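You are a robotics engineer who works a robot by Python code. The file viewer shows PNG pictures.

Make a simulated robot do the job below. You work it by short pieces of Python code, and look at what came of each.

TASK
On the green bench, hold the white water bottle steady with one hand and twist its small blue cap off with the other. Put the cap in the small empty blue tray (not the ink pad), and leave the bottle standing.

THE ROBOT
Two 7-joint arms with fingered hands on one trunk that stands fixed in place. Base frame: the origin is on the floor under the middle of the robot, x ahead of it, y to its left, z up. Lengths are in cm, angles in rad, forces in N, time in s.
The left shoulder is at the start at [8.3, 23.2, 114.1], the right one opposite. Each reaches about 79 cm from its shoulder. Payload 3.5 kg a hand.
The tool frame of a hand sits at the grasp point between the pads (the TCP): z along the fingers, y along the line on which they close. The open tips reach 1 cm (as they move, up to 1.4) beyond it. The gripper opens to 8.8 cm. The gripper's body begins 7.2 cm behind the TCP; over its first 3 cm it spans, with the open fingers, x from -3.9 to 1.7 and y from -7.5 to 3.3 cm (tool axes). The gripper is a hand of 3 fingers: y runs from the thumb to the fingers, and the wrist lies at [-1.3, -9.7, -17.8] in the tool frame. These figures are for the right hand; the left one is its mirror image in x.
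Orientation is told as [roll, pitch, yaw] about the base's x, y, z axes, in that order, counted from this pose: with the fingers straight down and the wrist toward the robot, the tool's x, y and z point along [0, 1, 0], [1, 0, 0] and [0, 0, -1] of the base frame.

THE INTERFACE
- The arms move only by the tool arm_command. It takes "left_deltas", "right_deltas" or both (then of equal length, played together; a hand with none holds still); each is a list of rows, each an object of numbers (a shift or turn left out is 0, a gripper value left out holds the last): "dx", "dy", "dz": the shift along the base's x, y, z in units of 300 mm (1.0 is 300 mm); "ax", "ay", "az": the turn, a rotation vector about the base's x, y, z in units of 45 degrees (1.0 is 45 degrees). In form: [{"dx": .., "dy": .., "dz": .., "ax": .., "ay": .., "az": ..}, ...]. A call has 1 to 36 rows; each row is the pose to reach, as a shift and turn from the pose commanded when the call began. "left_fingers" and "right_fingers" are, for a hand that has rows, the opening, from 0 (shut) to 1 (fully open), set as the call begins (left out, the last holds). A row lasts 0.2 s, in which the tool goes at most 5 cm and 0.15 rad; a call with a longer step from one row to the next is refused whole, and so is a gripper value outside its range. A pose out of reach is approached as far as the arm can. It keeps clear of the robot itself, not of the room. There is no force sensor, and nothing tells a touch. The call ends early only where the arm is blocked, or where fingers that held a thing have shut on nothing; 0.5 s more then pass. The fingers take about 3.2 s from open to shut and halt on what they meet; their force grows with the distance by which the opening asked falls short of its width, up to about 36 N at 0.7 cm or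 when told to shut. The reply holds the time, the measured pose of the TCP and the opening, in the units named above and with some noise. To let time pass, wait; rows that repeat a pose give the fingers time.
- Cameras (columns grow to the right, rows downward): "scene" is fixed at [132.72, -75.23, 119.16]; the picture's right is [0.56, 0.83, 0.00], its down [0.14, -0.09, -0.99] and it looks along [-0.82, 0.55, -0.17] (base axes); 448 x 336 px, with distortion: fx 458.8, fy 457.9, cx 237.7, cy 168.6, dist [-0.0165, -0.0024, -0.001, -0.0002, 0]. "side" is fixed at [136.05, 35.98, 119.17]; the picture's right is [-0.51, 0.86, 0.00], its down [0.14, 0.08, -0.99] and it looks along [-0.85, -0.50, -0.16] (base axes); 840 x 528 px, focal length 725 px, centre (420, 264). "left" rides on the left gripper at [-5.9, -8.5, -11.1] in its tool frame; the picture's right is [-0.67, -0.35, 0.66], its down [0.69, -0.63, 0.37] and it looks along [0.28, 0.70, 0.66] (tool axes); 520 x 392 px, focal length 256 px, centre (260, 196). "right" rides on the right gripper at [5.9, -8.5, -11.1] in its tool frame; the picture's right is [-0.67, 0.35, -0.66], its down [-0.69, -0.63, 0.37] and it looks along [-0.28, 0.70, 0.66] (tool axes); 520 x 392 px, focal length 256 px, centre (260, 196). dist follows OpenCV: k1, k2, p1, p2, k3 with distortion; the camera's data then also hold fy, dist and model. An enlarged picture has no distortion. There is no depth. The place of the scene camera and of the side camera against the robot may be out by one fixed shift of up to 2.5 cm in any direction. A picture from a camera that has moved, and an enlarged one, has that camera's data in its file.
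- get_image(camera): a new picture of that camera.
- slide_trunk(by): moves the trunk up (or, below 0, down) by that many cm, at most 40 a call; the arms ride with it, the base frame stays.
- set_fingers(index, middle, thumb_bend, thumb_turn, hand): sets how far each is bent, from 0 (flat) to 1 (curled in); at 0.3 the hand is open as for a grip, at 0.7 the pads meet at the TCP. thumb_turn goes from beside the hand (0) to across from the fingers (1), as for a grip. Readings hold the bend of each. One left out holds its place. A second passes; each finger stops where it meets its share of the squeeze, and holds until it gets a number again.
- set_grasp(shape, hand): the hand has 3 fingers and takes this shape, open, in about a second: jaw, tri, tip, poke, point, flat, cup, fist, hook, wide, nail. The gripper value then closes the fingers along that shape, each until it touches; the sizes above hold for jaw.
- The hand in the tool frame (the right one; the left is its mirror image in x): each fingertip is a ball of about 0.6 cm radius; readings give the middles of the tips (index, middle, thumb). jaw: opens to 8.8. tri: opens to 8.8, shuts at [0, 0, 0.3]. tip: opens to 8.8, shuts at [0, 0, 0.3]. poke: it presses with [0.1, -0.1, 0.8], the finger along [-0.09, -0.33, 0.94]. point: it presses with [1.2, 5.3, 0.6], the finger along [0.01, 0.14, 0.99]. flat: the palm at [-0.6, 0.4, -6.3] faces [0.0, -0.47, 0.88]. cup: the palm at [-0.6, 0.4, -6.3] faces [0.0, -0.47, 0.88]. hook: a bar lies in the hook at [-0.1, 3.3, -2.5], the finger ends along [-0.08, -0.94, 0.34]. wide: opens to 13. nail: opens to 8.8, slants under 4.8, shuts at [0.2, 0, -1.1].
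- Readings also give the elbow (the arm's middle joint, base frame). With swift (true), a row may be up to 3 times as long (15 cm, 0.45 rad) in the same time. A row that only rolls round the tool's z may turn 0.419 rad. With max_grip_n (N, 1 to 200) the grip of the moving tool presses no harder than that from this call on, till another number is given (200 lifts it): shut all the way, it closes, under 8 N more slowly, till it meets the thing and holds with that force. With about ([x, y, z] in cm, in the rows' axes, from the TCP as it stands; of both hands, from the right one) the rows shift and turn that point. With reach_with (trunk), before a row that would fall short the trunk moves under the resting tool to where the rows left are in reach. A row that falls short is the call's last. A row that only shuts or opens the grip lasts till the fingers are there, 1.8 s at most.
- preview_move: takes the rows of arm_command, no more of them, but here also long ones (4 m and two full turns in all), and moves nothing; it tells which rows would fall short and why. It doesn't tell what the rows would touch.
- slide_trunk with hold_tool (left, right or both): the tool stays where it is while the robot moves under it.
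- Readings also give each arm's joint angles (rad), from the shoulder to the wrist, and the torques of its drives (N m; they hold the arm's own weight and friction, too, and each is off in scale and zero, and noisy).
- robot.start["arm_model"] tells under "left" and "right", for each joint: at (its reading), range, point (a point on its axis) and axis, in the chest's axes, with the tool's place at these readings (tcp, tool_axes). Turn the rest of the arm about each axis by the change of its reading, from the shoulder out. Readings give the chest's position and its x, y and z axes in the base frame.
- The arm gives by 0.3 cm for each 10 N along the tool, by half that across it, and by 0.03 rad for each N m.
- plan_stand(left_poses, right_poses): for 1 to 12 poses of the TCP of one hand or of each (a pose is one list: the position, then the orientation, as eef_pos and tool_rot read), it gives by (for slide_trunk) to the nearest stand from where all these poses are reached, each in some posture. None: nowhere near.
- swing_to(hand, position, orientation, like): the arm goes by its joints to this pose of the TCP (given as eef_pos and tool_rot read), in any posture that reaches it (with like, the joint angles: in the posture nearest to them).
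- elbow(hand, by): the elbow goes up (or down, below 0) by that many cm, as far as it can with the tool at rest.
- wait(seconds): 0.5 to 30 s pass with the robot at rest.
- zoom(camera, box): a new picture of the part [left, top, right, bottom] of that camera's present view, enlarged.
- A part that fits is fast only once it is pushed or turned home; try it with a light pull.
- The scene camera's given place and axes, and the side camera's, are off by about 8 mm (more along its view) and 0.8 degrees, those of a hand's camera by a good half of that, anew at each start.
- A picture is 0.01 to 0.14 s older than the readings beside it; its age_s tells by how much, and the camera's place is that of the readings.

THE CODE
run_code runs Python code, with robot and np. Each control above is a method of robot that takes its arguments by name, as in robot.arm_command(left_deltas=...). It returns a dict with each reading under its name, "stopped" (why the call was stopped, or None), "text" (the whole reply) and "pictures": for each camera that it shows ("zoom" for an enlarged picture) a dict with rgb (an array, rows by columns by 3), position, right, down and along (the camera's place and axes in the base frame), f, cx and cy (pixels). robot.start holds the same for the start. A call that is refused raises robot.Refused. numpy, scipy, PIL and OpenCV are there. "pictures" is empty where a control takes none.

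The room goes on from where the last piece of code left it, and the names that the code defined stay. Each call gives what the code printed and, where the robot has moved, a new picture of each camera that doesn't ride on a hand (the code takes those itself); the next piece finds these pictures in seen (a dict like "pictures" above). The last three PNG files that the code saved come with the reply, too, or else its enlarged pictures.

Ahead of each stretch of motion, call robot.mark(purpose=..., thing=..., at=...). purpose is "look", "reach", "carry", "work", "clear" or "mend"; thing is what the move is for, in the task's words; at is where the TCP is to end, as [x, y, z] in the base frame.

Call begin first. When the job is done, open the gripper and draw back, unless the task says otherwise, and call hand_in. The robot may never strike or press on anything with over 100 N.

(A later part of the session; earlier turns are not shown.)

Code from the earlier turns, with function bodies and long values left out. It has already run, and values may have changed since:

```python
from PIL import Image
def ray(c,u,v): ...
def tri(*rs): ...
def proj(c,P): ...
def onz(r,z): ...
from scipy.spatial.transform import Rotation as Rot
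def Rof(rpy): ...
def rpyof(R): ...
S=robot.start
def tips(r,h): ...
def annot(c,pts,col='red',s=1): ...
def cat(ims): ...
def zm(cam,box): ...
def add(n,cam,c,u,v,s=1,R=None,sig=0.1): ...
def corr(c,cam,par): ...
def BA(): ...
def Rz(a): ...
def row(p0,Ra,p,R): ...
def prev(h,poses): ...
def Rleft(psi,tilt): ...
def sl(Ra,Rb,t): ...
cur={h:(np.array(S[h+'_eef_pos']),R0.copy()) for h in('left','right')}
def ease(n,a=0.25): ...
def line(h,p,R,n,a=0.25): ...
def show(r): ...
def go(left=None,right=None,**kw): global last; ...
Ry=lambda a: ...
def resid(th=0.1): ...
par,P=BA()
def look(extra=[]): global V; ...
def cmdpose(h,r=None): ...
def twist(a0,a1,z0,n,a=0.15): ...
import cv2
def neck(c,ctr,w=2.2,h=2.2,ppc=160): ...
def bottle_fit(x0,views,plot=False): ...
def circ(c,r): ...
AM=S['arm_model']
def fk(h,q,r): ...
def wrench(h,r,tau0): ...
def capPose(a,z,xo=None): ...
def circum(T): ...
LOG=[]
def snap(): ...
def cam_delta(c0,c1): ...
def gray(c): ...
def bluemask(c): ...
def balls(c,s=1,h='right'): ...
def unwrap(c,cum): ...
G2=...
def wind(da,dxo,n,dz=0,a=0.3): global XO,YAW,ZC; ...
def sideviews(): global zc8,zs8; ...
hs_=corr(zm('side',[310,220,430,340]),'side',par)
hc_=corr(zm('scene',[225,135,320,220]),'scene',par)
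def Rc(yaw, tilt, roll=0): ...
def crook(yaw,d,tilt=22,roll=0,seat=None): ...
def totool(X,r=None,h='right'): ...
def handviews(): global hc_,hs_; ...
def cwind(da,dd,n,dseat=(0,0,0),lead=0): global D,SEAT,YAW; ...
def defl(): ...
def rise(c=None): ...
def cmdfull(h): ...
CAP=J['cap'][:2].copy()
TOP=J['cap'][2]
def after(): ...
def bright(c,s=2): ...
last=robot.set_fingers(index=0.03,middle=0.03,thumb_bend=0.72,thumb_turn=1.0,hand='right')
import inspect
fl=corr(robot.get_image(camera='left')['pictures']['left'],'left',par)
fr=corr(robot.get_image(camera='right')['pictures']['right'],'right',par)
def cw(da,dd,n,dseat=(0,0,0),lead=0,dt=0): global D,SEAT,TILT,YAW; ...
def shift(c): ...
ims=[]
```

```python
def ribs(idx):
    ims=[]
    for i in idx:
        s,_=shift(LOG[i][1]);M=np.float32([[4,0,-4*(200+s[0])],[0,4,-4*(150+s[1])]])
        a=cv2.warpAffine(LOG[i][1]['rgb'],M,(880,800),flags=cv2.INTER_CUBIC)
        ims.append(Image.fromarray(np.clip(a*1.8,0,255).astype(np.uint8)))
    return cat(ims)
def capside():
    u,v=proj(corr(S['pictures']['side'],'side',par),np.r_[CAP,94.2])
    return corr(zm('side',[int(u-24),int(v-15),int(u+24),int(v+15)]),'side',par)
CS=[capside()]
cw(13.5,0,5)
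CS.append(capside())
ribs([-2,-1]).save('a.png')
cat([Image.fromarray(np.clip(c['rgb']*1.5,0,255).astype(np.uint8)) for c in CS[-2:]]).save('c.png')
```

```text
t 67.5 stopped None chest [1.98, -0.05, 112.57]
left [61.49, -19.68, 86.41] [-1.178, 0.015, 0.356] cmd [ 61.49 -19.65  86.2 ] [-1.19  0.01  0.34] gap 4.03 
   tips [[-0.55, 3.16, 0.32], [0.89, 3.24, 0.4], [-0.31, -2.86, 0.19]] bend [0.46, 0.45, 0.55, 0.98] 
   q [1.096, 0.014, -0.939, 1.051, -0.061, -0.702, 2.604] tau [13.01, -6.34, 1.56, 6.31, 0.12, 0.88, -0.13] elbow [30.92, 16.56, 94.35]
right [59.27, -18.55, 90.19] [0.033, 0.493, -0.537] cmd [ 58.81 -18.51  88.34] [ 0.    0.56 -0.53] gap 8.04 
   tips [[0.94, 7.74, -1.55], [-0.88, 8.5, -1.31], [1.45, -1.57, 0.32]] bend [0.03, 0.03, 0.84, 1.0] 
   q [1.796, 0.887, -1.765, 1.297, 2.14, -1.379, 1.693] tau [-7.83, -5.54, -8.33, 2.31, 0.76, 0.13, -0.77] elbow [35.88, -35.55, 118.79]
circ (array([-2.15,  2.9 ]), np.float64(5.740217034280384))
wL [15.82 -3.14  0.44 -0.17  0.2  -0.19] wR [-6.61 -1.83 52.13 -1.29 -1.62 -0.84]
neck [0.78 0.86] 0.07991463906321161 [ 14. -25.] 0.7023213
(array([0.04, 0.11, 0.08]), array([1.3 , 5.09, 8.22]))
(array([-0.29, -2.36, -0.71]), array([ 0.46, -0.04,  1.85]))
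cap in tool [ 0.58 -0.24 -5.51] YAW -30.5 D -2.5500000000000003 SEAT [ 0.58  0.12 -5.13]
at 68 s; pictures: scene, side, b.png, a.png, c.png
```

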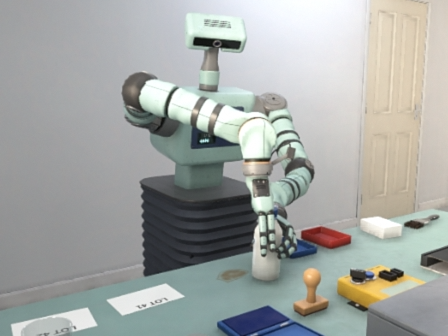

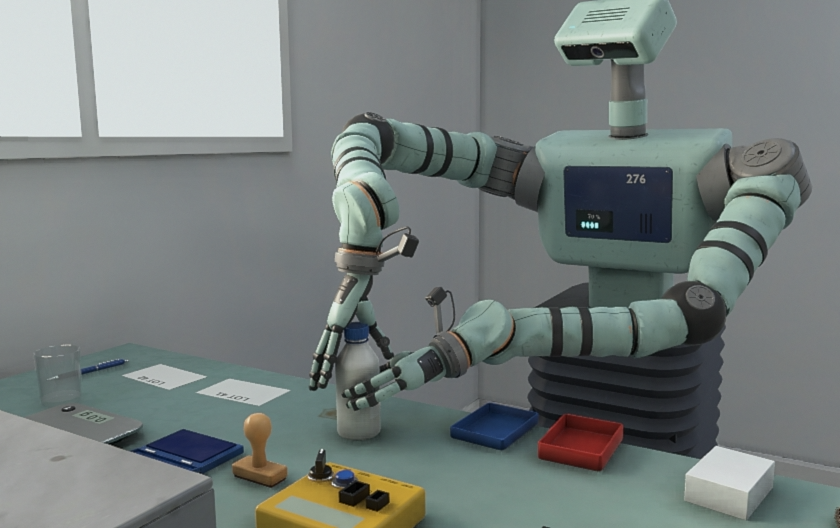

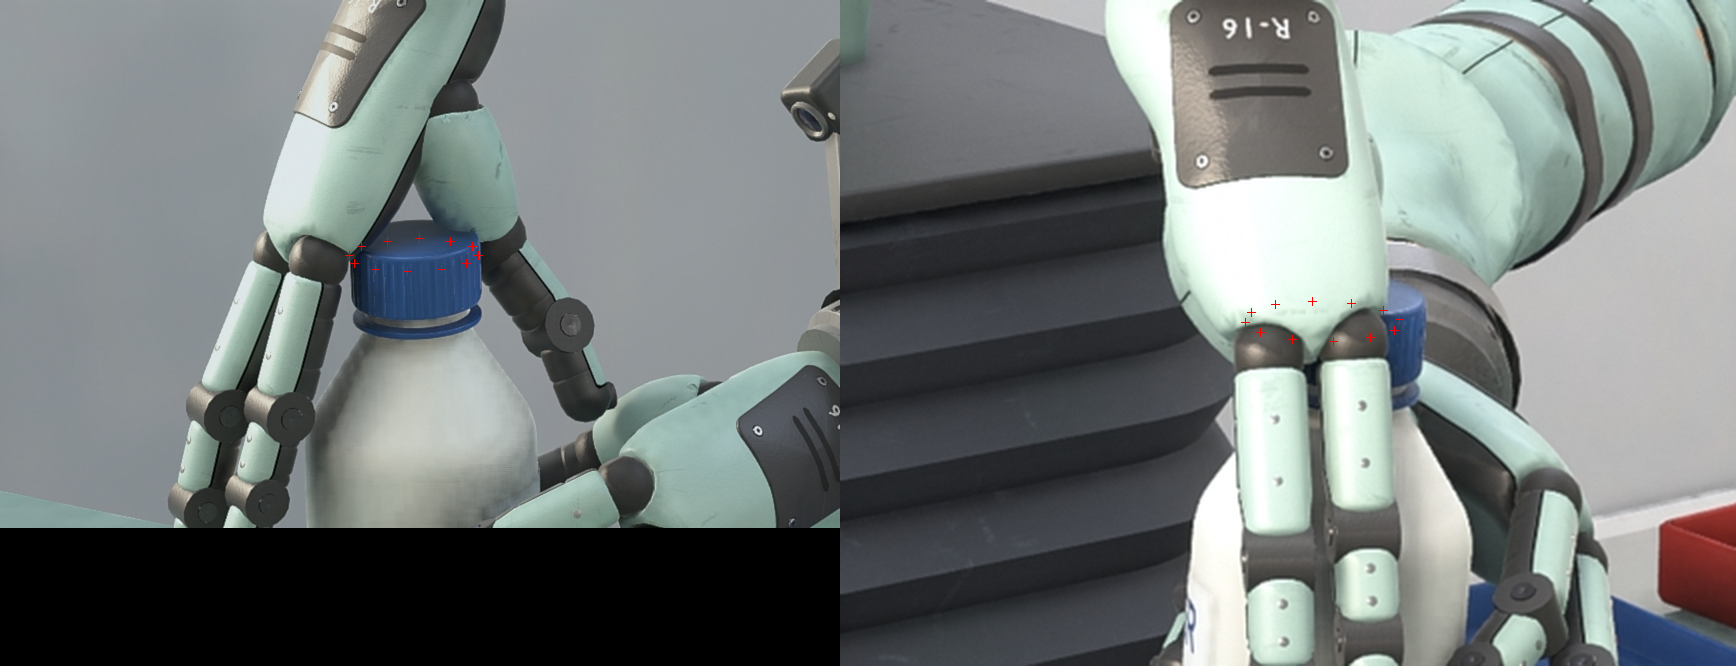

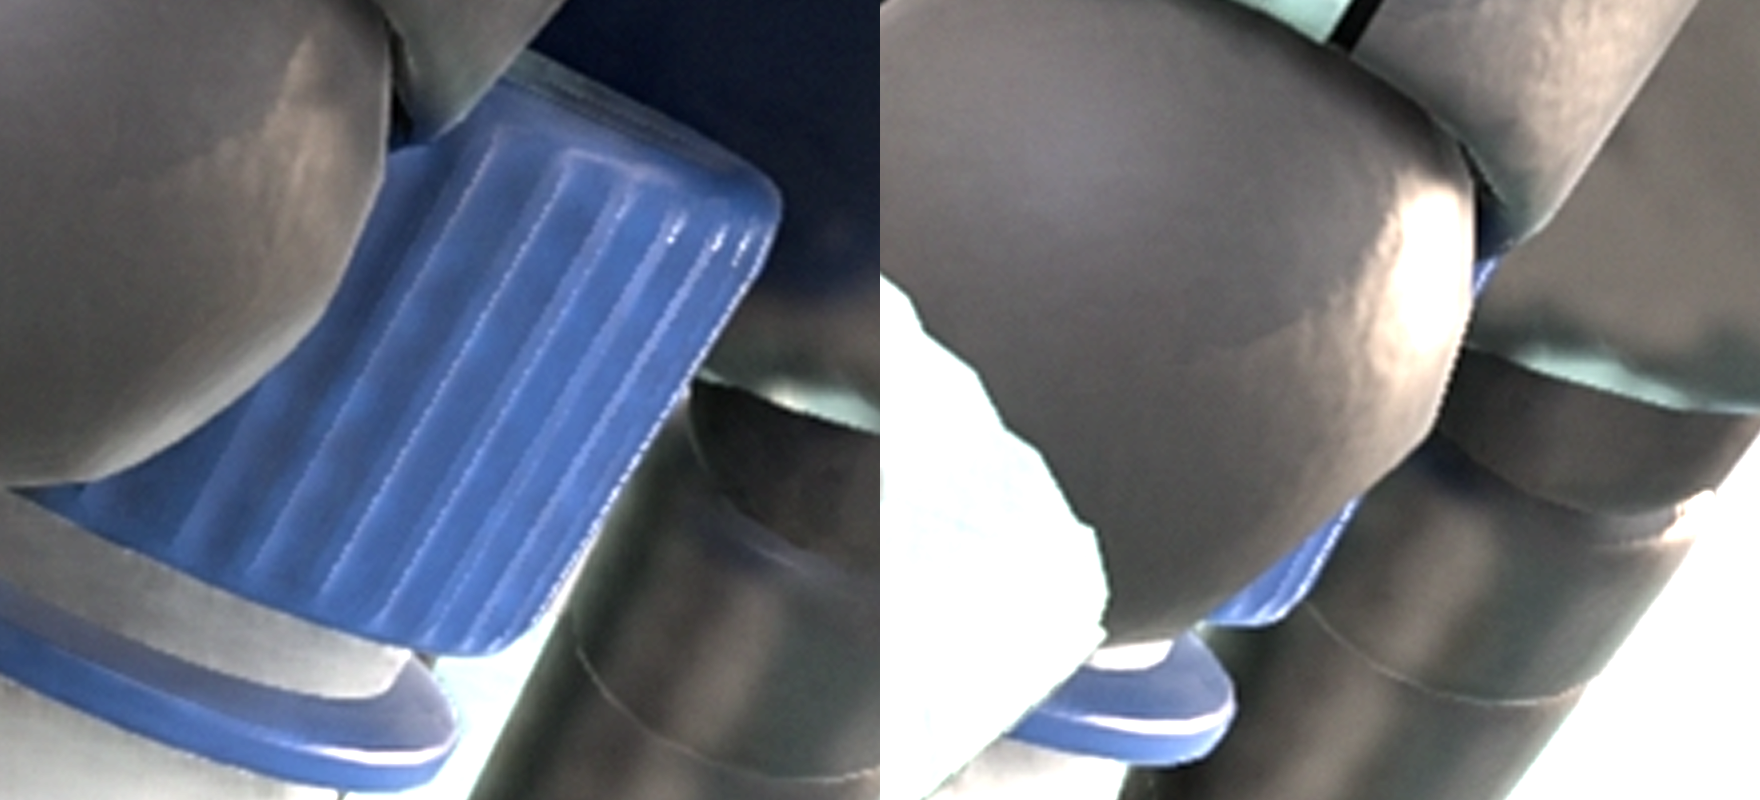

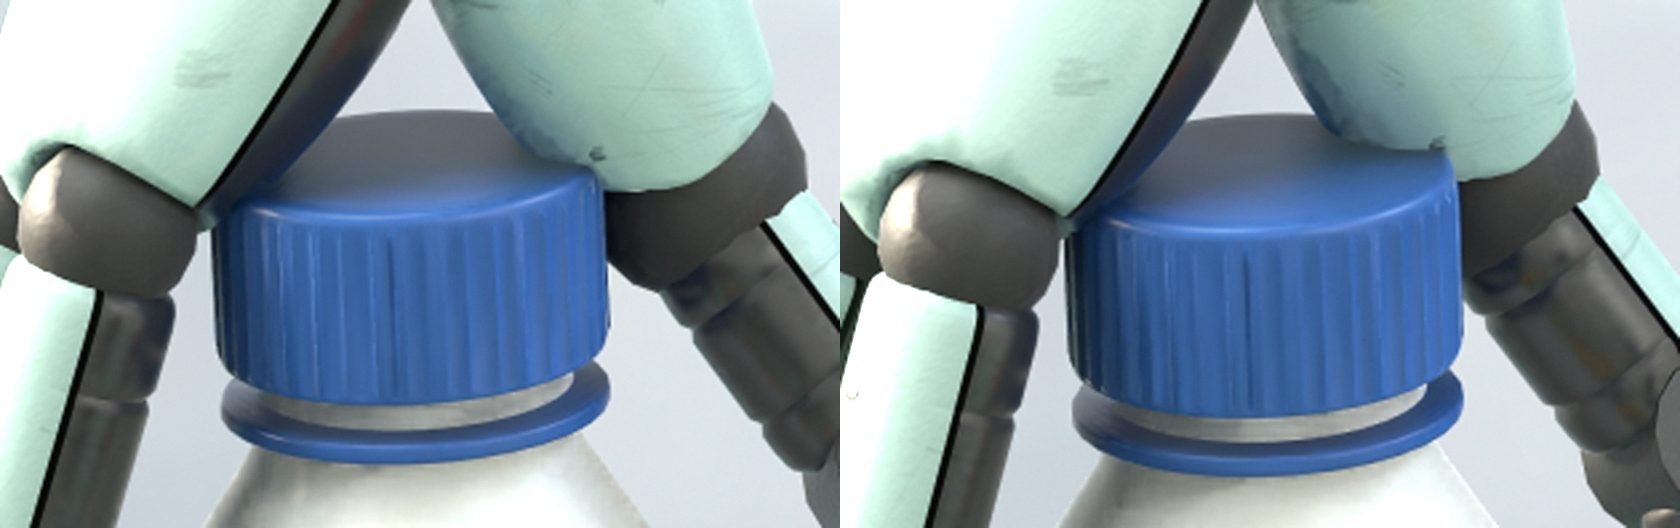

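```python
ims=[Image.fromarray(np.clip(LOG[i][2]['rgb']*1.4,0,255).astype(np.uint8)) for i in [13,14,15,19,21,22,23,24]]
print(ims[0].size)
W=Image.new('RGB',(ims[0].size[0]*4,ims[0].size[1]*2))
for k,im in enumerate(ims): W.paste(im,((k%4)*im.size[0],(k//4)*im.size[1]))
W.save('a.png')
ims=[Image.fromarray(np.clip(255*(LOG[i][1]['rgb']/255.)**0.55,0,255).astype(np.uint8)) for i in [13,14,15,18,19,21]]
W=Image.new('RGB',(ims[0].size[0]*3,ims[0].size[1]*2))
for k,im in enumerate(ims): W.paste(im,((k%3)*im.size[0],(k//3)*im.size[1]))
W.save('b.png')
```

```text
(520, 392)
at 68 s; pictures: b.png
```

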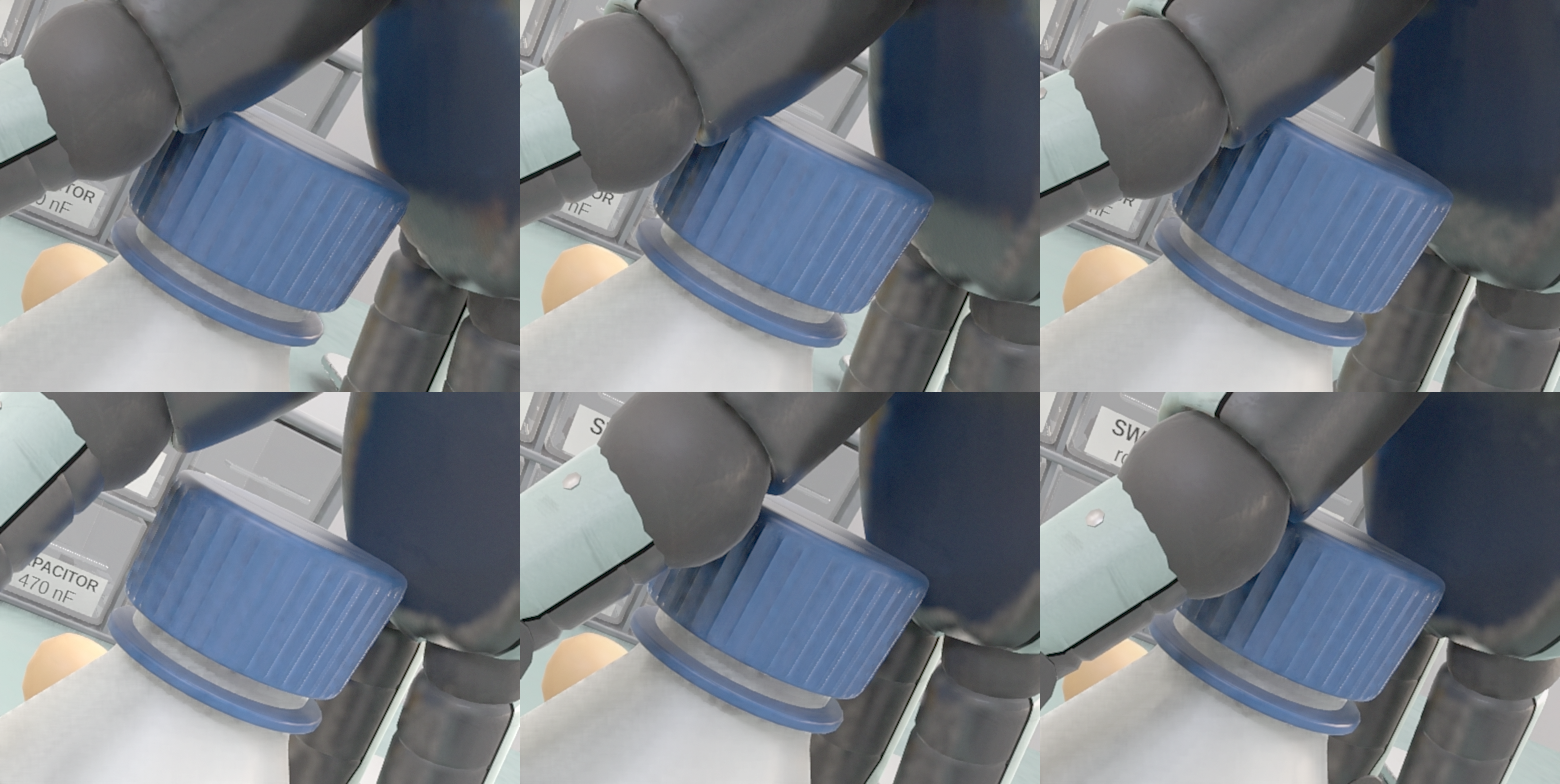

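```python
ims=[Image.fromarray(np.clip(255*(LOG[i][2]['rgb']/255.)**0.6,0,255).astype(np.uint8)) for i in [14,15,19,21,23,24]]
W=Image.new('RGB',(ims[0].size[0]*3,ims[0].size[1]*2))
for k,im in enumerate(ims): W.paste(im,((k%3)*im.size[0],(k//3)*im.size[1]))
W.save('a.png')
zr2=corr(zm('right',[290,150,420,248]),'right',par)
Image.fromarray(np.clip(255*(zr2['rgb']/255.)**0.6,0,255).astype(np.uint8)).resize((1040,784),Image.LANCZOS).save('b.png')
cs=capside();annot(cs,circ(np.r_[CAP,TOP],1.6),s=2).save('c.png')
```

```text
at 68 s; pictures: a.png, b.png, c.png
```

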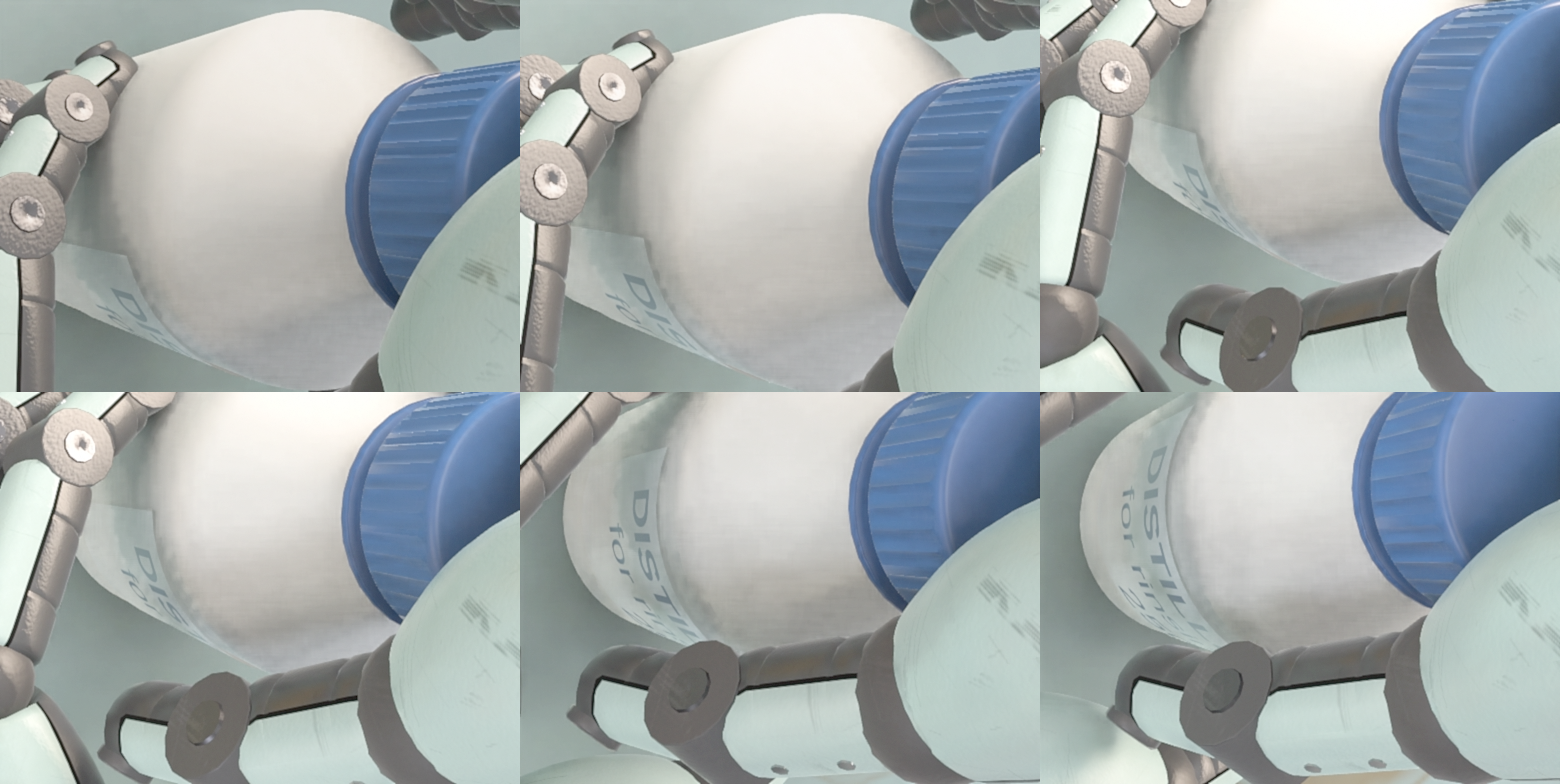

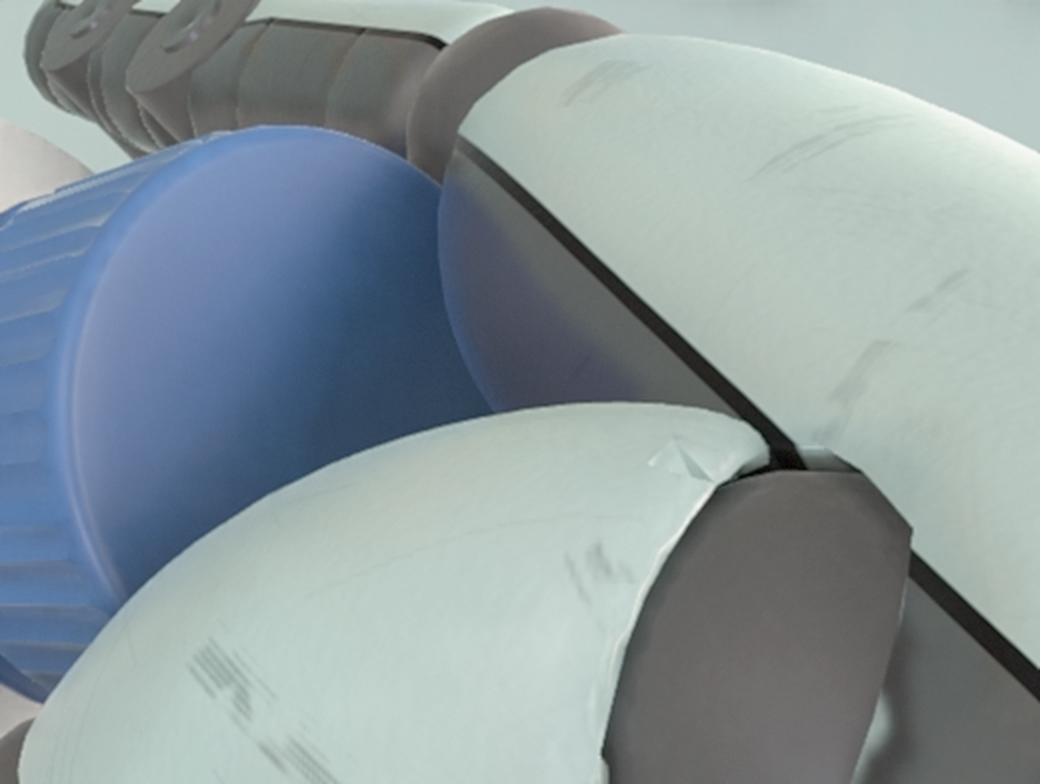

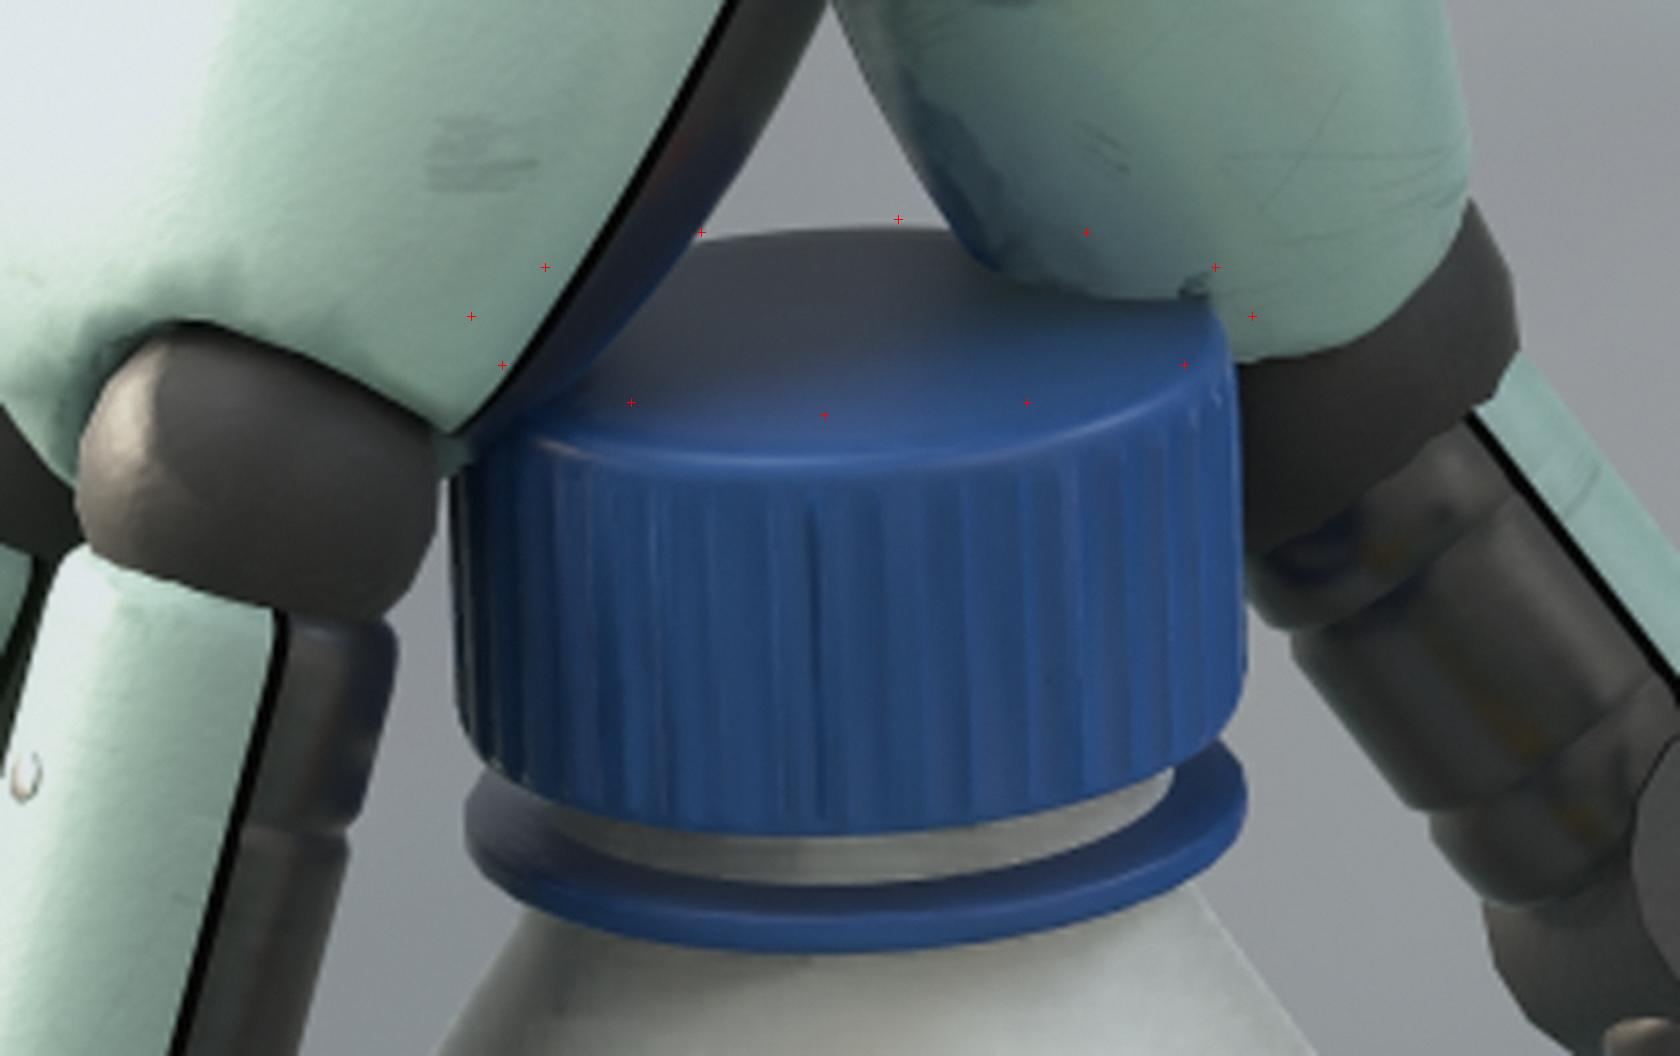

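```python
am=robot.start['arm_model']['right']
print(am)
def Rside(psi,down=True,pitch=0):
    c,s=np.cos(np.radians(psi)),np.sin(np.radians(psi))
    R=np.array([[0,0,-1],[-s,c,0],[c,s,0]]).T if down else np.array([[0,0,1],[s,-c,0],[c,s,0]]).T
    return R
CM=np.r_[CAP,94.4];SS=np.array([0,-0.2,-4.9])
for down in (True,False):
    for psi in range(-90,181,15):
        R=Rside(psi,down);p=CM-R@SS
        try:
            t=robot.plan_stand(right_poses=[[float(x) for x in np.r_[p,rpyof(R)]]])
            print(down,psi,t['text'].replace('\n',' | ')[:200])
        except robot.Refused as e: print(down,psi,'refused',e)
```

```text
{'at': [0.09582, 1.5989, 0.62657, 2.1588, 2.07572, -1.79525, 1.1877], 'range': [[-1.15192, 2.96706], [-0.40143, 2.56563], [-2.56563, 2.56563], [0.03491, 2.51327], [-2.86234, 2.86234], [-2.86234, 2.86234], [-3.00197, 3.00197]], 'point': [[3.64, -17.16, 0.1], [3.83, -23.89, 0.12], [4.06, -32.92, 0.39], [6.76, -53.87, 2.95], [13.6, -50.84, 8.95], [25.46, -39.43, 19.29], [29.49, -39.44, 15.54]], 'axis': [[-0.0011, -0.955, 0.2967], [-0.9951, -0.0282, -0.0945], [0.0254, -0.9992, 0.0307], [-0.6607, 0.0063, 0.7506], [0.6101, 0.587, 0.5321], [0.9134, -0.3225, 0.2485], [0.7322, -0.0019, -0.6811]], 'slides': [False, False, False, False, False, False, False], 'tcp': [38.11, -38.2, 3.47], 'tool_axes': [[-0.0004, 1.0, -0.0032], [0.9846, 0.0009, 0.1749], [0.1749, -0.0031, -0.9846]]}
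True -90 by: -10.0
True -75 by: -10.0
True -60 by: -10.0
True -45 by: -10.0
True -30 by: 0.0
True -15 by: 0.0
True 0 by: 0.0
True 15 by: 0.0
True 30 by: -10.0
True 45 by: -20.0
True 60 by: -20.0
True 75 by: -20.0
True 90 by: -20.0
True 105 by: None
True 120 by: None
True 135 by: None
True 150 by: None
True 165 by: None
True 180 by: None
False -90 by: None
False -75 by: -20.0
False -60 by: -20.0
False -45 by: -20.0
False -30 by: -10.0
False -15 by: -10.0
False 0 by: -10.0
False 15 by: -10.0
False 30 by: 0.0
False 45 by: 0.0
False 60 by: 0.0
False 75 by: 0.0
False 90 by: -10.0
False 105 by: -10.0
False 120 by: -20.0
False 135 by: -20.0
False 150 by: -20.0
False 165 by: -20.0
False 180 by: None
at 68 s; pictures: scene, side
```

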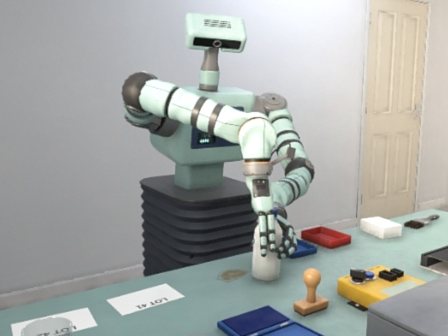

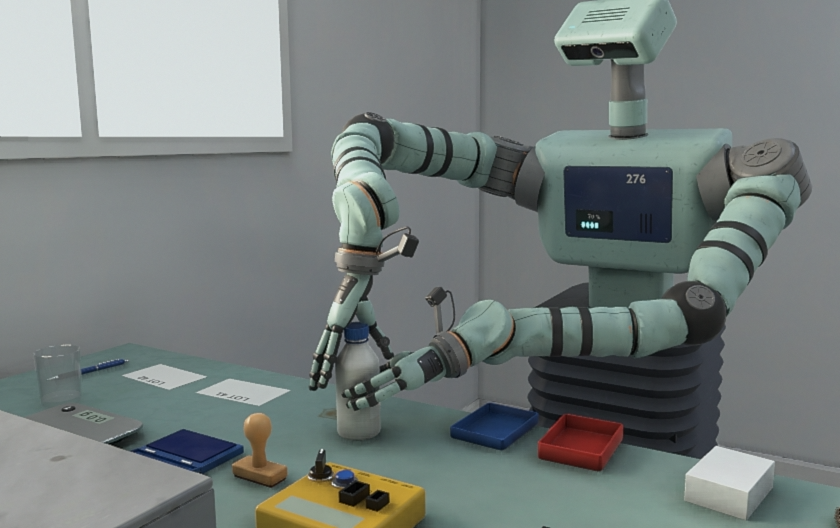

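```python
def sidePose(psi,dz=0,ss=None,down=True):
    R=Rside(psi,down);return (CM+[0,0,dz]-R@(SS if ss is None else np.array(ss)),R)
p0,Ra=cur['right']
ps=[(p0+[0,0,12],Ra),sidePose(-10,8),sidePose(-10,0)]+[sidePose(a) for a in range(0,70,10)]
t=robot.preview_move(right_deltas=[row(*cur['right'],p,R) for p,R in ps]);print(t['text'])
ps=[(p0+[0,0,12],Ra),sidePose(30,8,down=False),sidePose(30,0,down=False)]+[sidePose(a,down=False) for a in range(40,130,10)]
t=robot.preview_move(right_deltas=[row(*cur['right'],p,R) for p,R in ps]);print(t['text'])
```

```text
right hand would fall short: row 7, 8, 9, 10 (row 7: the arm is stretched; short by 0.4 cm and 3.107 rad; another posture of the arm reaches the last pose; with reach_with the robot looks for a place from which the rows are in reach)
right fingertips at the last pose, as now bent (base frame): [[56.3, -12.6, 93.5], [55.7, -11.9, 95.3], [65.3, -15.6, 92.9]]
right hand would fall short: row 3, 4 (row 3: the arm would meet the other arm; short by 6.1 cm and 0.0 rad; another posture of the arm reaches the last pose; with reach_with the robot looks for a place from which the rows are in reach)
right fingertips at the last pose, as now bent (base frame): [[66.7, -12.6, 95.2], [67.3, -11.9, 93.4], [57.7, -15.6, 95.7]]
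at 68 s; pictures: scene, side
```

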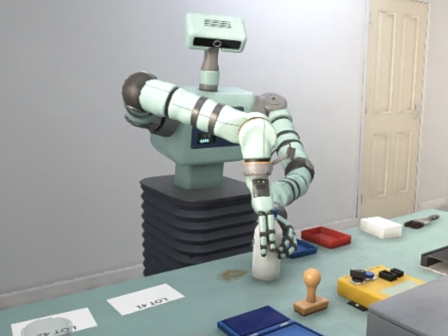

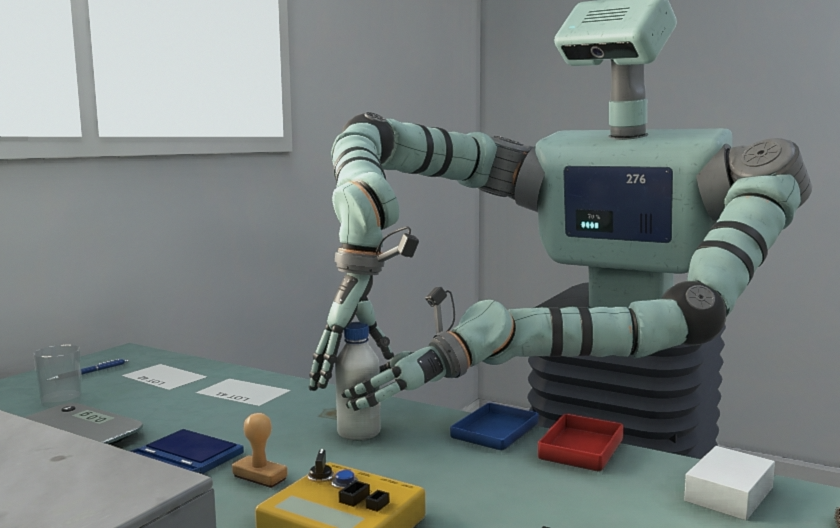

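```python
from scipy.optimize import least_squares
def fkR(h,q,r,dz=0):
    m=AM[h];pts=np.array(m['point'],float);ax=np.array(m['axis'],float)
    R=np.eye(3);t=np.zeros(3);PP=[]
    for i in range(7):
        p=R@pts[i]+t;a=R@ax[i];PP.append(p)
        Q=Rot.from_rotvec(a*(q[i]-m['at'][i])).as_matrix();R=Q@R;t=Q@(t-p)+p
    C=np.array(r['chest axes']).T;c=np.array(r['chest position'])+[0,0,dz]
    return np.array(PP)@C.T+c,C@(R@np.array(m['tcp'])+t)+c,C@R@np.array(m['tool_axes']).T
rr=LOG[20][0]
PP,tcp,R=fkR('right',rr['right_joint angles'],rr);print(tcp,rr['right_eef_pos'],R-Rof(rr['right_tool_rot']),PP)
rng=np.array(AM['right']['range'])
def ik(p,R,q0,dz=0,w=0.02,ez=None):
    def f(q):
        PP,t,Q=fkR('right',q,rr,dz)
        return np.r_[t-p,20*Rot.from_matrix(Q@R.T).as_rotvec(),w*(q-q0),0 if ez is None else 0.02*(PP[3,2]-ez)]
    s=least_squares(f,np.clip(q0,rng[:,0]+.02,rng[:,1]-.02),bounds=(rng[:,0]+.01,rng[:,1]-.01),max_nfev=60)
    return s.x,np.abs(s.fun[:6]).max(),fkR('right',s.x,rr,dz)[0]
q=np.array(last['right_joint angles'])
A=(p0+[0,0,12],Ra);B=sidePose(-10,8)
q,e,PP=ik(*A,q);print(q,e,PP[3])
for t_ in np.linspace(0,1,9)[1:]:
    q,e,PP=ik(A[0]+(B[0]-A[0])*t_,sl(A[1],B[1],t_),q);print(round(t_,2),q,round(e,2),PP[3],PP[5])
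for a in range(-10,100,10):
    q,e,PP=ik(*sidePose(a),q);print(a,q,round(e,2),PP[3],PP[5])
```

```text
[ 60.22 -16.75  92.17] [60.53, -16.87, 91.75] [[-0.  0.  0.]
 [ 0. -0. -0.]
 [ 0.  0. -0.]] [[  6.02 -17.23 111.94]
 [  8.29 -23.17 114.14]
 [ 16.22 -26.67 116.71]
 [ 36.09 -32.72 121.34]
 [ 44.81 -29.26 119.31]
 [ 59.21 -18.2  112.39]
 [ 59.34 -18.67 106.9 ]]
[ 1.94  0.92 -1.71  1.22  2.4  -1.69  1.69] 3.1307800473001635e-05 [ 34.68 -34.95 123.13]
0.12 [ 1.98  0.92 -1.71  1.35  2.14 -1.63  1.6 ] 0.0 [ 34.52 -34.63 123.96] [ 56.92 -16.95 120.61]
0.25 [ 1.99  0.93 -1.71  1.5   1.85 -1.57  1.54] 0.0 [ 34.26 -34.89 124.36] [ 54.07 -14.65 119.55]
0.38 [ 1.98  0.96 -1.73  1.66  1.55 -1.52  1.48] 0.0 [ 33.94 -35.65 124.25] [ 51.06 -13.59 117.52]
0.5 [ 1.96  1.   -1.76  1.8   1.22 -1.46  1.41] 0.0 [ 33.55 -36.86 123.65] [ 48.35 -13.9  114.77]
0.62 [ 1.92  1.04 -1.81  1.9   0.86 -1.37  1.32] 0.0 [ 32.96 -38.44 122.75] [ 46.34 -15.58 111.63]
0.75 [ 1.88  1.1  -1.88  1.95  0.45 -1.23  1.23] 0.0 [ 32.11 -40.18 121.85] [ 45.35 -18.47 108.49]
0.88 [ 1.84  1.15 -1.96  1.93 -0.01 -1.05  1.2 ] 0.0 [ 31.15 -41.77 121.05] [ 45.62 -22.25 105.73]
1.0 [ 1.82  1.19 -2.04  1.83 -0.55 -0.87  1.3 ] 0.0 [ 30.46 -42.81 120.42] [ 47.2  -26.54 103.68]
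-10 [ 1.62  1.07 -2.02  1.71 -0.64 -1.    1.4 ] 0.0 [ 32.41 -41.57 115.19] [ 47.2  -26.54  95.68]
0 [ 1.65  1.07 -2.08  1.63 -0.97 -0.94  1.67] 0.0 [ 32.39 -41.54 115.71] [ 48.65 -28.92  95.68]
10 [ 1.68  1.05 -2.16  1.52 -1.27 -0.98  1.99] 0.0 [ 32.87 -40.84 116.12] [ 50.5  -31.02  95.67]
20 [ 1.7   1.   -2.22  1.39 -1.48 -1.11  2.29] 0.0 [ 33.62 -39.75 116.  ] [ 52.68 -32.76  95.67]
30 [ 1.68  0.94 -2.25  1.23 -1.62 -1.29  2.55] 0.0 [ 34.46 -38.5  115.13] [ 55.12 -34.09  95.67]
40 [ 1.64  0.87 -2.24  1.04 -1.71 -1.51  2.8 ] 0.0 [ 35.29 -37.04 113.45] [ 57.77 -34.99  95.67]
50 [ 1.64  0.76 -2.36  0.85 -1.58 -1.79  2.99] 0.36 [ 36.43 -34.43 112.25] [ 59.92 -35.23  95.73]
60 [ 1.66  0.75 -2.4   0.85 -1.58 -1.88  2.99] 1.82 [ 36.66 -33.88 112.65] [ 60.13 -34.7   96.1 ]
70 [ 1.69  0.73 -2.44  0.85 -1.58 -1.98  2.99] 3.15 [ 36.91 -33.22 113.13] [ 60.4  -34.14  96.63]
80 [ 1.72  0.7  -2.5   0.85 -1.58 -2.08  2.99] 4.28 [ 37.17 -32.45 113.68] [ 60.76 -33.51  97.33]
90 [ 1.75  0.67 -2.55  0.84 -1.58 -2.19  2.99] 5.17 [ 37.44 -31.5  114.28] [ 61.22 -32.76  98.22]
at 68 s; pictures: none, as the robot has not moved
```

```python
def rows_unwrapped(h,ps):
    out=[];wp=np.zeros(3)
    for p,R in ps:
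        d=(np.array(p)-cur[h][0])/30;w=Rot.from_matrix(R@cur[h][1].T).as_rotvec();a=np.linalg.norm(w)
        if a>1e-6:
            w2=w/a*(a-2*np.pi)
            if np.linalg.norm(w2-wp)<np.linalg.norm(w-wp): w=w2
        wp=w;w=w/(np.pi/4)
        out.append(dict(dx=float(d[0]),dy=float(d[1]),dz=float(d[2]),ax=float(w[0]),ay=float(w[1]),az=float(w[2])))
    return out
for a0 in (-30,-25,-20,-15,-10):
    ps=[(p0+[0,0,12],Ra),sidePose(a0,8),sidePose(a0,0)]+[sidePose(a) for a in range(0,80,10)]
    t=robot.preview_move(right_deltas=rows_unwrapped('right',ps));print(a0,t['text'])
RLm=Rof(last['left_tool_rot']);print('left cam',np.array(last['left_eef_pos'])+RLm@[-5.9,-8.5,-11.1],'wrist',np.array(last['left_eef_pos'])+RLm@[1.3,-9.7,-17.8])
```

```text
-30 right hand would fall short: row 10, 11 (row 10: joint 7 at its end (1 is at the shoulder); short by 0.9 cm and 0.227 rad; the last pose is in reach with the trunk moved by -10.0 cm; with reach_with the robot looks for a place from which the rows are in reach)
right fingertips at the last pose, as now bent (base frame): [[55.2, -13.6, 93.5], [54.5, -13.0, 95.3], [64.6, -15.0, 92.9]]
-25 right hand would fall short: row 10, 11 (row 10: joint 7 at its end (1 is at the shoulder); short by 0.9 cm and 0.227 rad; the last pose is in reach with the trunk moved by -10.0 cm; with reach_with the robot looks for a place from which the rows are in reach)
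right fingertips at the last pose, as now bent (base frame): [[55.2, -13.6, 93.5], [54.5, -13.0, 95.3], [64.6, -15.0, 92.9]]
-20 right hand would fall short: row 11 (row 11: the arm is stretched; short by 0.7 cm and 0.209 rad; the last pose is in reach with the trunk moved by -10.0 cm; with reach_with the robot looks for a place from which the rows are in reach)
right fingertips at the last pose, as now bent (base frame): [[55.2, -13.6, 93.5], [54.5, -13.0, 95.3], [64.6, -15.0, 92.9]]
-15 right hand would fall short: row 11 (row 11: the arm is stretched; short by 0.7 cm and 0.209 rad; the last pose is in reach with the trunk moved by -10.0 cm; with reach_with the robot looks for a place from which the rows are in reach)
right fingertips at the last pose, as now bent (base frame): [[55.2, -13.6, 93.5], [54.5, -13.0, 95.3], [64.6, -15.0, 92.9]]
-10 right hand would fall short: row 11 (row 11: the arm is stretched; short by 0.7 cm and 0.209 rad; the last pose is in reach with the trunk moved by -10.0 cm; with reach_with the robot looks for a place from which the rows are in reach)
right fingertips at the last pose, as now bent (base frame): [[55.2, -13.6, 93.5], [54.5, -13.0, 95.3], [64.6, -15.0, 92.9]]
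left cam [ 50.87 -15.1   96.24] wrist [46.57 -7.15 92.17]
at 68 s; pictures: scene, side
```

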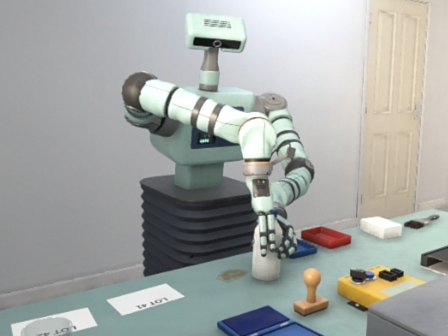

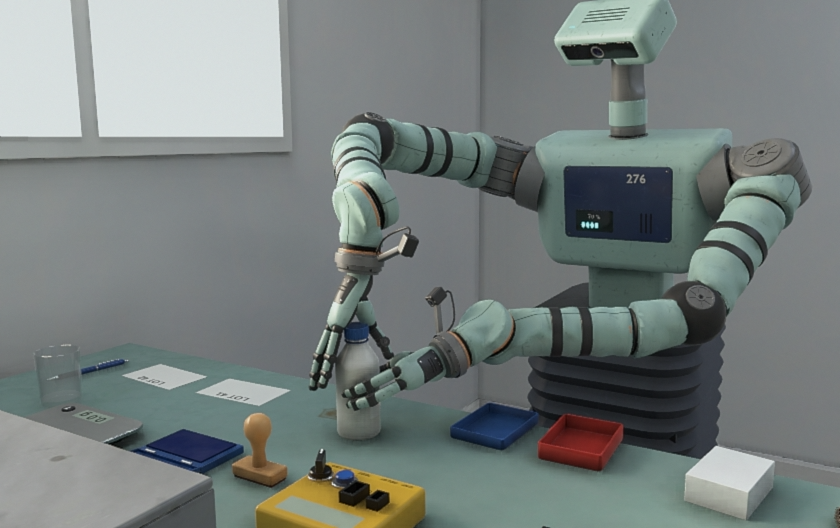

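```python
U=np.array([0,0.882,0.471]);Nn=np.array([0,-0.471,0.882])
def un(u,n,x=-0.1): return U*u+Nn*n+np.array([x,0,0])
SS=un(-2.85,-4.25);print(SS)
SSa=un(-2.3,-3.7)
lc=np.array(last['left_eef_pos'])+RLm@[-5.9,-8.5,-11.1]
A=(p0+[0.3,0,12.5],Ra);B=sidePose(-15,3.5,SSa)
pts={'cam':[5.9,-8.5,-11.1],'idx':[.5,4.9,.2],'mid':[-.9,5,.3],'th':[0,-5,.1],'mcp':[.95,2.35,-6.6],'fl':[-1.3,-5.5,-12.2],'wr':[-1.3,-9.7,-17.8]}
def path2(n=27):
    out=[]
    ca=A[0]+A[1]@SSa;cb=B[0]+B[1]@SSa
    for t in ease(n,0.2):
        R=sl(A[1],B[1],t);c=ca+(cb-ca)*t**2.2+np.array([1.0,-3.0,0])*np.sin(np.pi*t)
        out.append((c-R@SSa,R))
    return out
P2=path2()
print(np.degrees(Rot.from_matrix(B[1]@A[1].T).magnitude()))
for p,R in [A]+P2[1::2]+[P2[-1]]:
    print(' '.join(f"{k}{(p+R@v).round(0)}" for k,v in pts.items() if k in('cam','idx','mid','th')),'d_lc',[round(float(np.linalg.norm(p+R@pts[k]-lc)),1) for k in('cam','fl','wr','mcp')])
print(max(Rot.from_matrix(a[1]@b[1].T).magnitude() for a,b in zip(P2[1:],P2[:-1])))
t=robot.preview_move(right_deltas=rows_unwrapped('right',[A]+P2));print(t['text'])
```

```text
[-0.1  -0.51 -5.09]
150.30082730876018
cam[ 61. -13. 115.] idx[ 63. -20.  98.] mid[ 62. -21.  98.] th[ 55. -16. 103.] d_lc [21.2, 20.8, 26.8, 17.0]
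cam[ 61. -13. 115.] idx[ 63. -20.  98.] mid[ 62. -22.  98.] th[ 55. -17. 103.] d_lc [20.9, 20.7, 26.6, 17.1]
cam[ 59. -12. 114.] idx[ 64. -21.  98.] mid[ 63. -22.  98.] th[ 55. -18. 103.] d_lc [19.8, 20.5, 26.1, 17.4]
cam[ 58. -13. 113.] idx[ 65. -22.  99.] mid[ 64. -24.  99.] th[ 56. -20. 102.] d_lc [17.8, 19.8, 25.0, 17.7]
cam[ 56. -13. 111.] idx[ 66. -23.  99.] mid[ 66. -24.  99.] th[ 56. -22. 101.] d_lc [15.3, 18.9, 23.3, 17.7]
cam[ 54. -14. 108.] idx[ 67. -24.  99.] mid[ 67. -25. 100.] th[ 57. -24. 100.] d_lc [12.5, 17.6, 21.3, 17.4]
cam[ 52. -15. 106.] idx[ 68. -24. 100.] mid[ 68. -25. 100.] th[ 58. -25.  99.] d_lc [9.7, 16.1, 19.2, 16.8]
cam[ 51. -17. 103.] idx[ 68. -23. 100.] mid[ 69. -24. 101.] th[ 59. -27.  99.] d_lc [7.2, 14.5, 17.0, 15.8]
cam[ 51. -19. 101.] idx[ 69. -22. 100.] mid[ 69. -23. 101.] th[ 60. -27.  99.] d_lc [5.6, 12.9, 14.9, 14.6]
cam[ 50. -20.  98.] idx[ 69. -21. 100.] mid[ 69. -22. 101.] th[ 61. -28.  98.] d_lc [5.6, 11.3, 13.1, 13.2]
cam[ 51. -22.  96.] idx[ 68. -19.  99.] mid[ 69. -20. 101.] th[ 63. -27.  98.] d_lc [7.1, 9.9, 11.9, 11.8]
cam[ 51. -24.  94.] idx[ 68. -18.  99.] mid[ 68. -18. 100.] th[ 64. -27.  98.] d_lc [9.1, 8.8, 11.3, 10.5]
cam[ 52. -25.  93.] idx[ 68. -16.  98.] mid[ 68. -16.  99.] th[ 64. -26.  98.] d_lc [10.7, 8.2, 11.3, 9.6]
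cam[ 53. -26.  92.] idx[ 67. -16.  97.] mid[ 67. -16.  99.] th[ 65. -25.  98.] d_lc [11.5, 8.1, 11.4, 9.3]
cam[ 53. -26.  92.] idx[ 67. -16.  97.] mid[ 67. -16.  99.] th[ 65. -25.  98.] d_lc [11.6, 8.1, 11.4, 9.3]
0.12144649560228157
every row is in reach
right fingertips at the last pose, as now bent (base frame): [[66.3, -12.4, 96.9], [66.8, -11.6, 98.7], [65.7, -21.9, 96.3]]
at 68 s; pictures: scene, side
```

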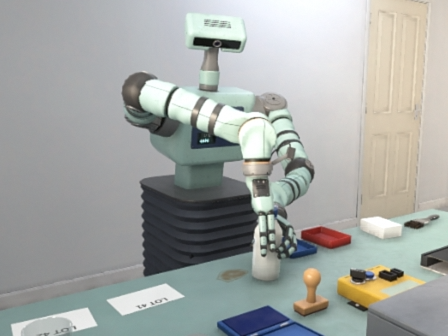

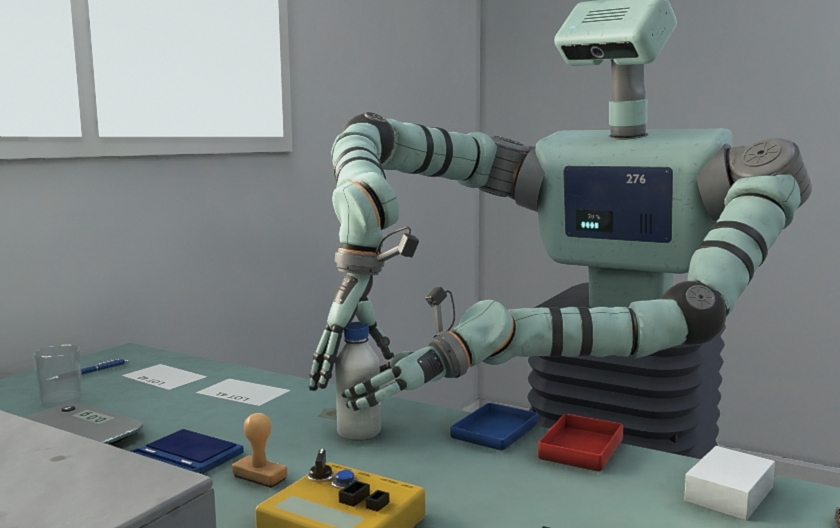

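```python
B=sidePose(-15,4.0,SSa)
def path2(n=24):
    out=[]
    ca=A[0]+A[1]@SSa;cb=B[0]+B[1]@SSa
    for t in ease(n,0.2):
        R=sl(A[1],B[1],t);c=ca+(cb-ca)*t**2.2+np.array([2.0,-5.5,1.2])*np.sin(np.pi*t**1.3)
        out.append((c-R@SSa,R))
    return out
P2=path2()
dmin=min(np.linalg.norm(p+R@pts['cam']-lc) for p,R in P2);step=max(Rot.from_matrix(a[1]@b[1].T).magnitude() for a,b in zip(P2[1:],P2[:-1]))
t=robot.preview_move(right_deltas=rows_unwrapped('right',[A]+P2));print(dmin,step,t['text'])
assert dmin>8 and step<0.148 and 'every row' in t['text']
robot.mark(purpose='mend',thing='small blue cap',at=[float(x) for x in A[0]])
r=go(right=line('right',A[0],A[1],6))
if not r['stopped']:
    robot.mark(purpose='reach',thing='small blue cap',at=[float(x) for x in B[0]])
    r=go(right=P2,right_fingers=1.0)
def views2():
    global hs_,hc_,fr,fl
    c=CM+[0,0,0.5]
    u,v=proj(corr(S['pictures']['side'],'side',par),c);hs_=corr(zm('side',[int(u-75),int(v-47),int(u+75),int(v+47)]),'side',par)
    u,v=proj(corr(S['pictures']['scene'],'scene',par),c);hc_=corr(zm('scene',[int(u-44),int(v-33),int(u+44),int(v+33)]),'scene',par)
    fl=corr(robot.get_image(camera='left')['pictures']['left'],'left',par);fr=corr(robot.get_image(camera='right')['pictures']['right'],'right',par)
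    sp=np.array(last['right_eef_pos'])+Rof(last['right_tool_rot'])@SS
    cat([annot(hs_,circ(sp,1.6)),annot(hc_,circ(sp,1.6),s=2)]).save('a.png')
    annot(fl,circ(sp,1.6),s=2).save('b.png');annot(fr,circ(sp,1.6),s=2).save('c.png')
views2()
```

```text
8.363485733825117 0.13662730755256677 every row is in reach
right fingertips at the last pose, as now bent (base frame): [[66.3, -12.4, 97.4], [66.8, -11.6, 99.2], [65.7, -21.9, 96.8]]
t 69.7 stopped None chest [2.49, -0.05, 112.47]
left [61.43, -19.67, 86.37] [-1.178, 0.015, 0.348] cmd [ 61.49 -19.65  86.2 ] [-1.19  0.01  0.34] gap 3.99 
   tips [[-0.63, 3.02, 0.31], [0.89, 3.24, 0.4], [0.04, -3.0, 0.23]] bend [0.48, 0.46, 0.55, 1.0] 
   q [1.087, 0.024, -0.941, 1.089, -0.054, -0.717, 2.597] tau [12.61, -1.86, 4.19, 2.41, -0.11, -0.01, 0.07] elbow [31.31, 17.17, 94.08]
right [59.06, -18.39, 100.93] [0.0, 0.562, -0.532] cmd [ 59.11 -18.51 100.84] [ 0.    0.56 -0.53] gap 7.62 
   tips [[0.94, 7.74, -1.55], [-0.88, 8.5, -1.31], [0.03, -1.07, 0.31]] bend [0.03, 0.03, 0.85, 1.0] 
   q [1.963, 0.918, -1.714, 1.218, 2.424, -1.7, 1.695] tau [15.6, 3.29, 7.45, -2.85, -0.26, 0.07, -0.07] elbow [34.44, -34.86, 123.51]
t 75.6 stopped None chest [2.66, -0.18, 112.13]
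left [61.43, -19.64, 86.34] [-1.178, 0.01, 0.348] cmd [ 61.49 -19.65  86.2 ] [-1.19  0.01  0.34] gap 3.99 
   tips [[-0.73, 3.0, 0.22], [0.86, 3.14, 0.28], [-0.27, -2.98, 0.23]] bend [0.48, 0.46, 0.55, 0.99] 
   q [1.089, 0.028, -0.939, 1.096, -0.054, -0.723, 2.595] tau [13.28, -3.19, 4.32, 3.2, 0.03, 0.32, 0.32] elbow [31.21, 17.15, 93.87]
right [65.72, -20.26, 98.3] [-1.57, -0.004, 1.311] cmd [ 65.81 -20.28  98.3 ] [-1.57 -0.    1.31] gap 8.64 
   tips [[0.55, 4.66, 0.38], [-0.85, 5.03, 0.28], [0.08, -5.02, 0.06]] bend [0.32, 0.3, 0.3, 0.97] 
   q [1.665, 1.15, -1.925, 1.857, -0.415, -1.012, 1.168] tau [13.8, 4.6, 8.16, -0.95, -0.43, -0.32, -0.07] elbow [31.27, -43.22, 116.87]
at 76 s; pictures: scene, side, a.png, b.png, c.png
```

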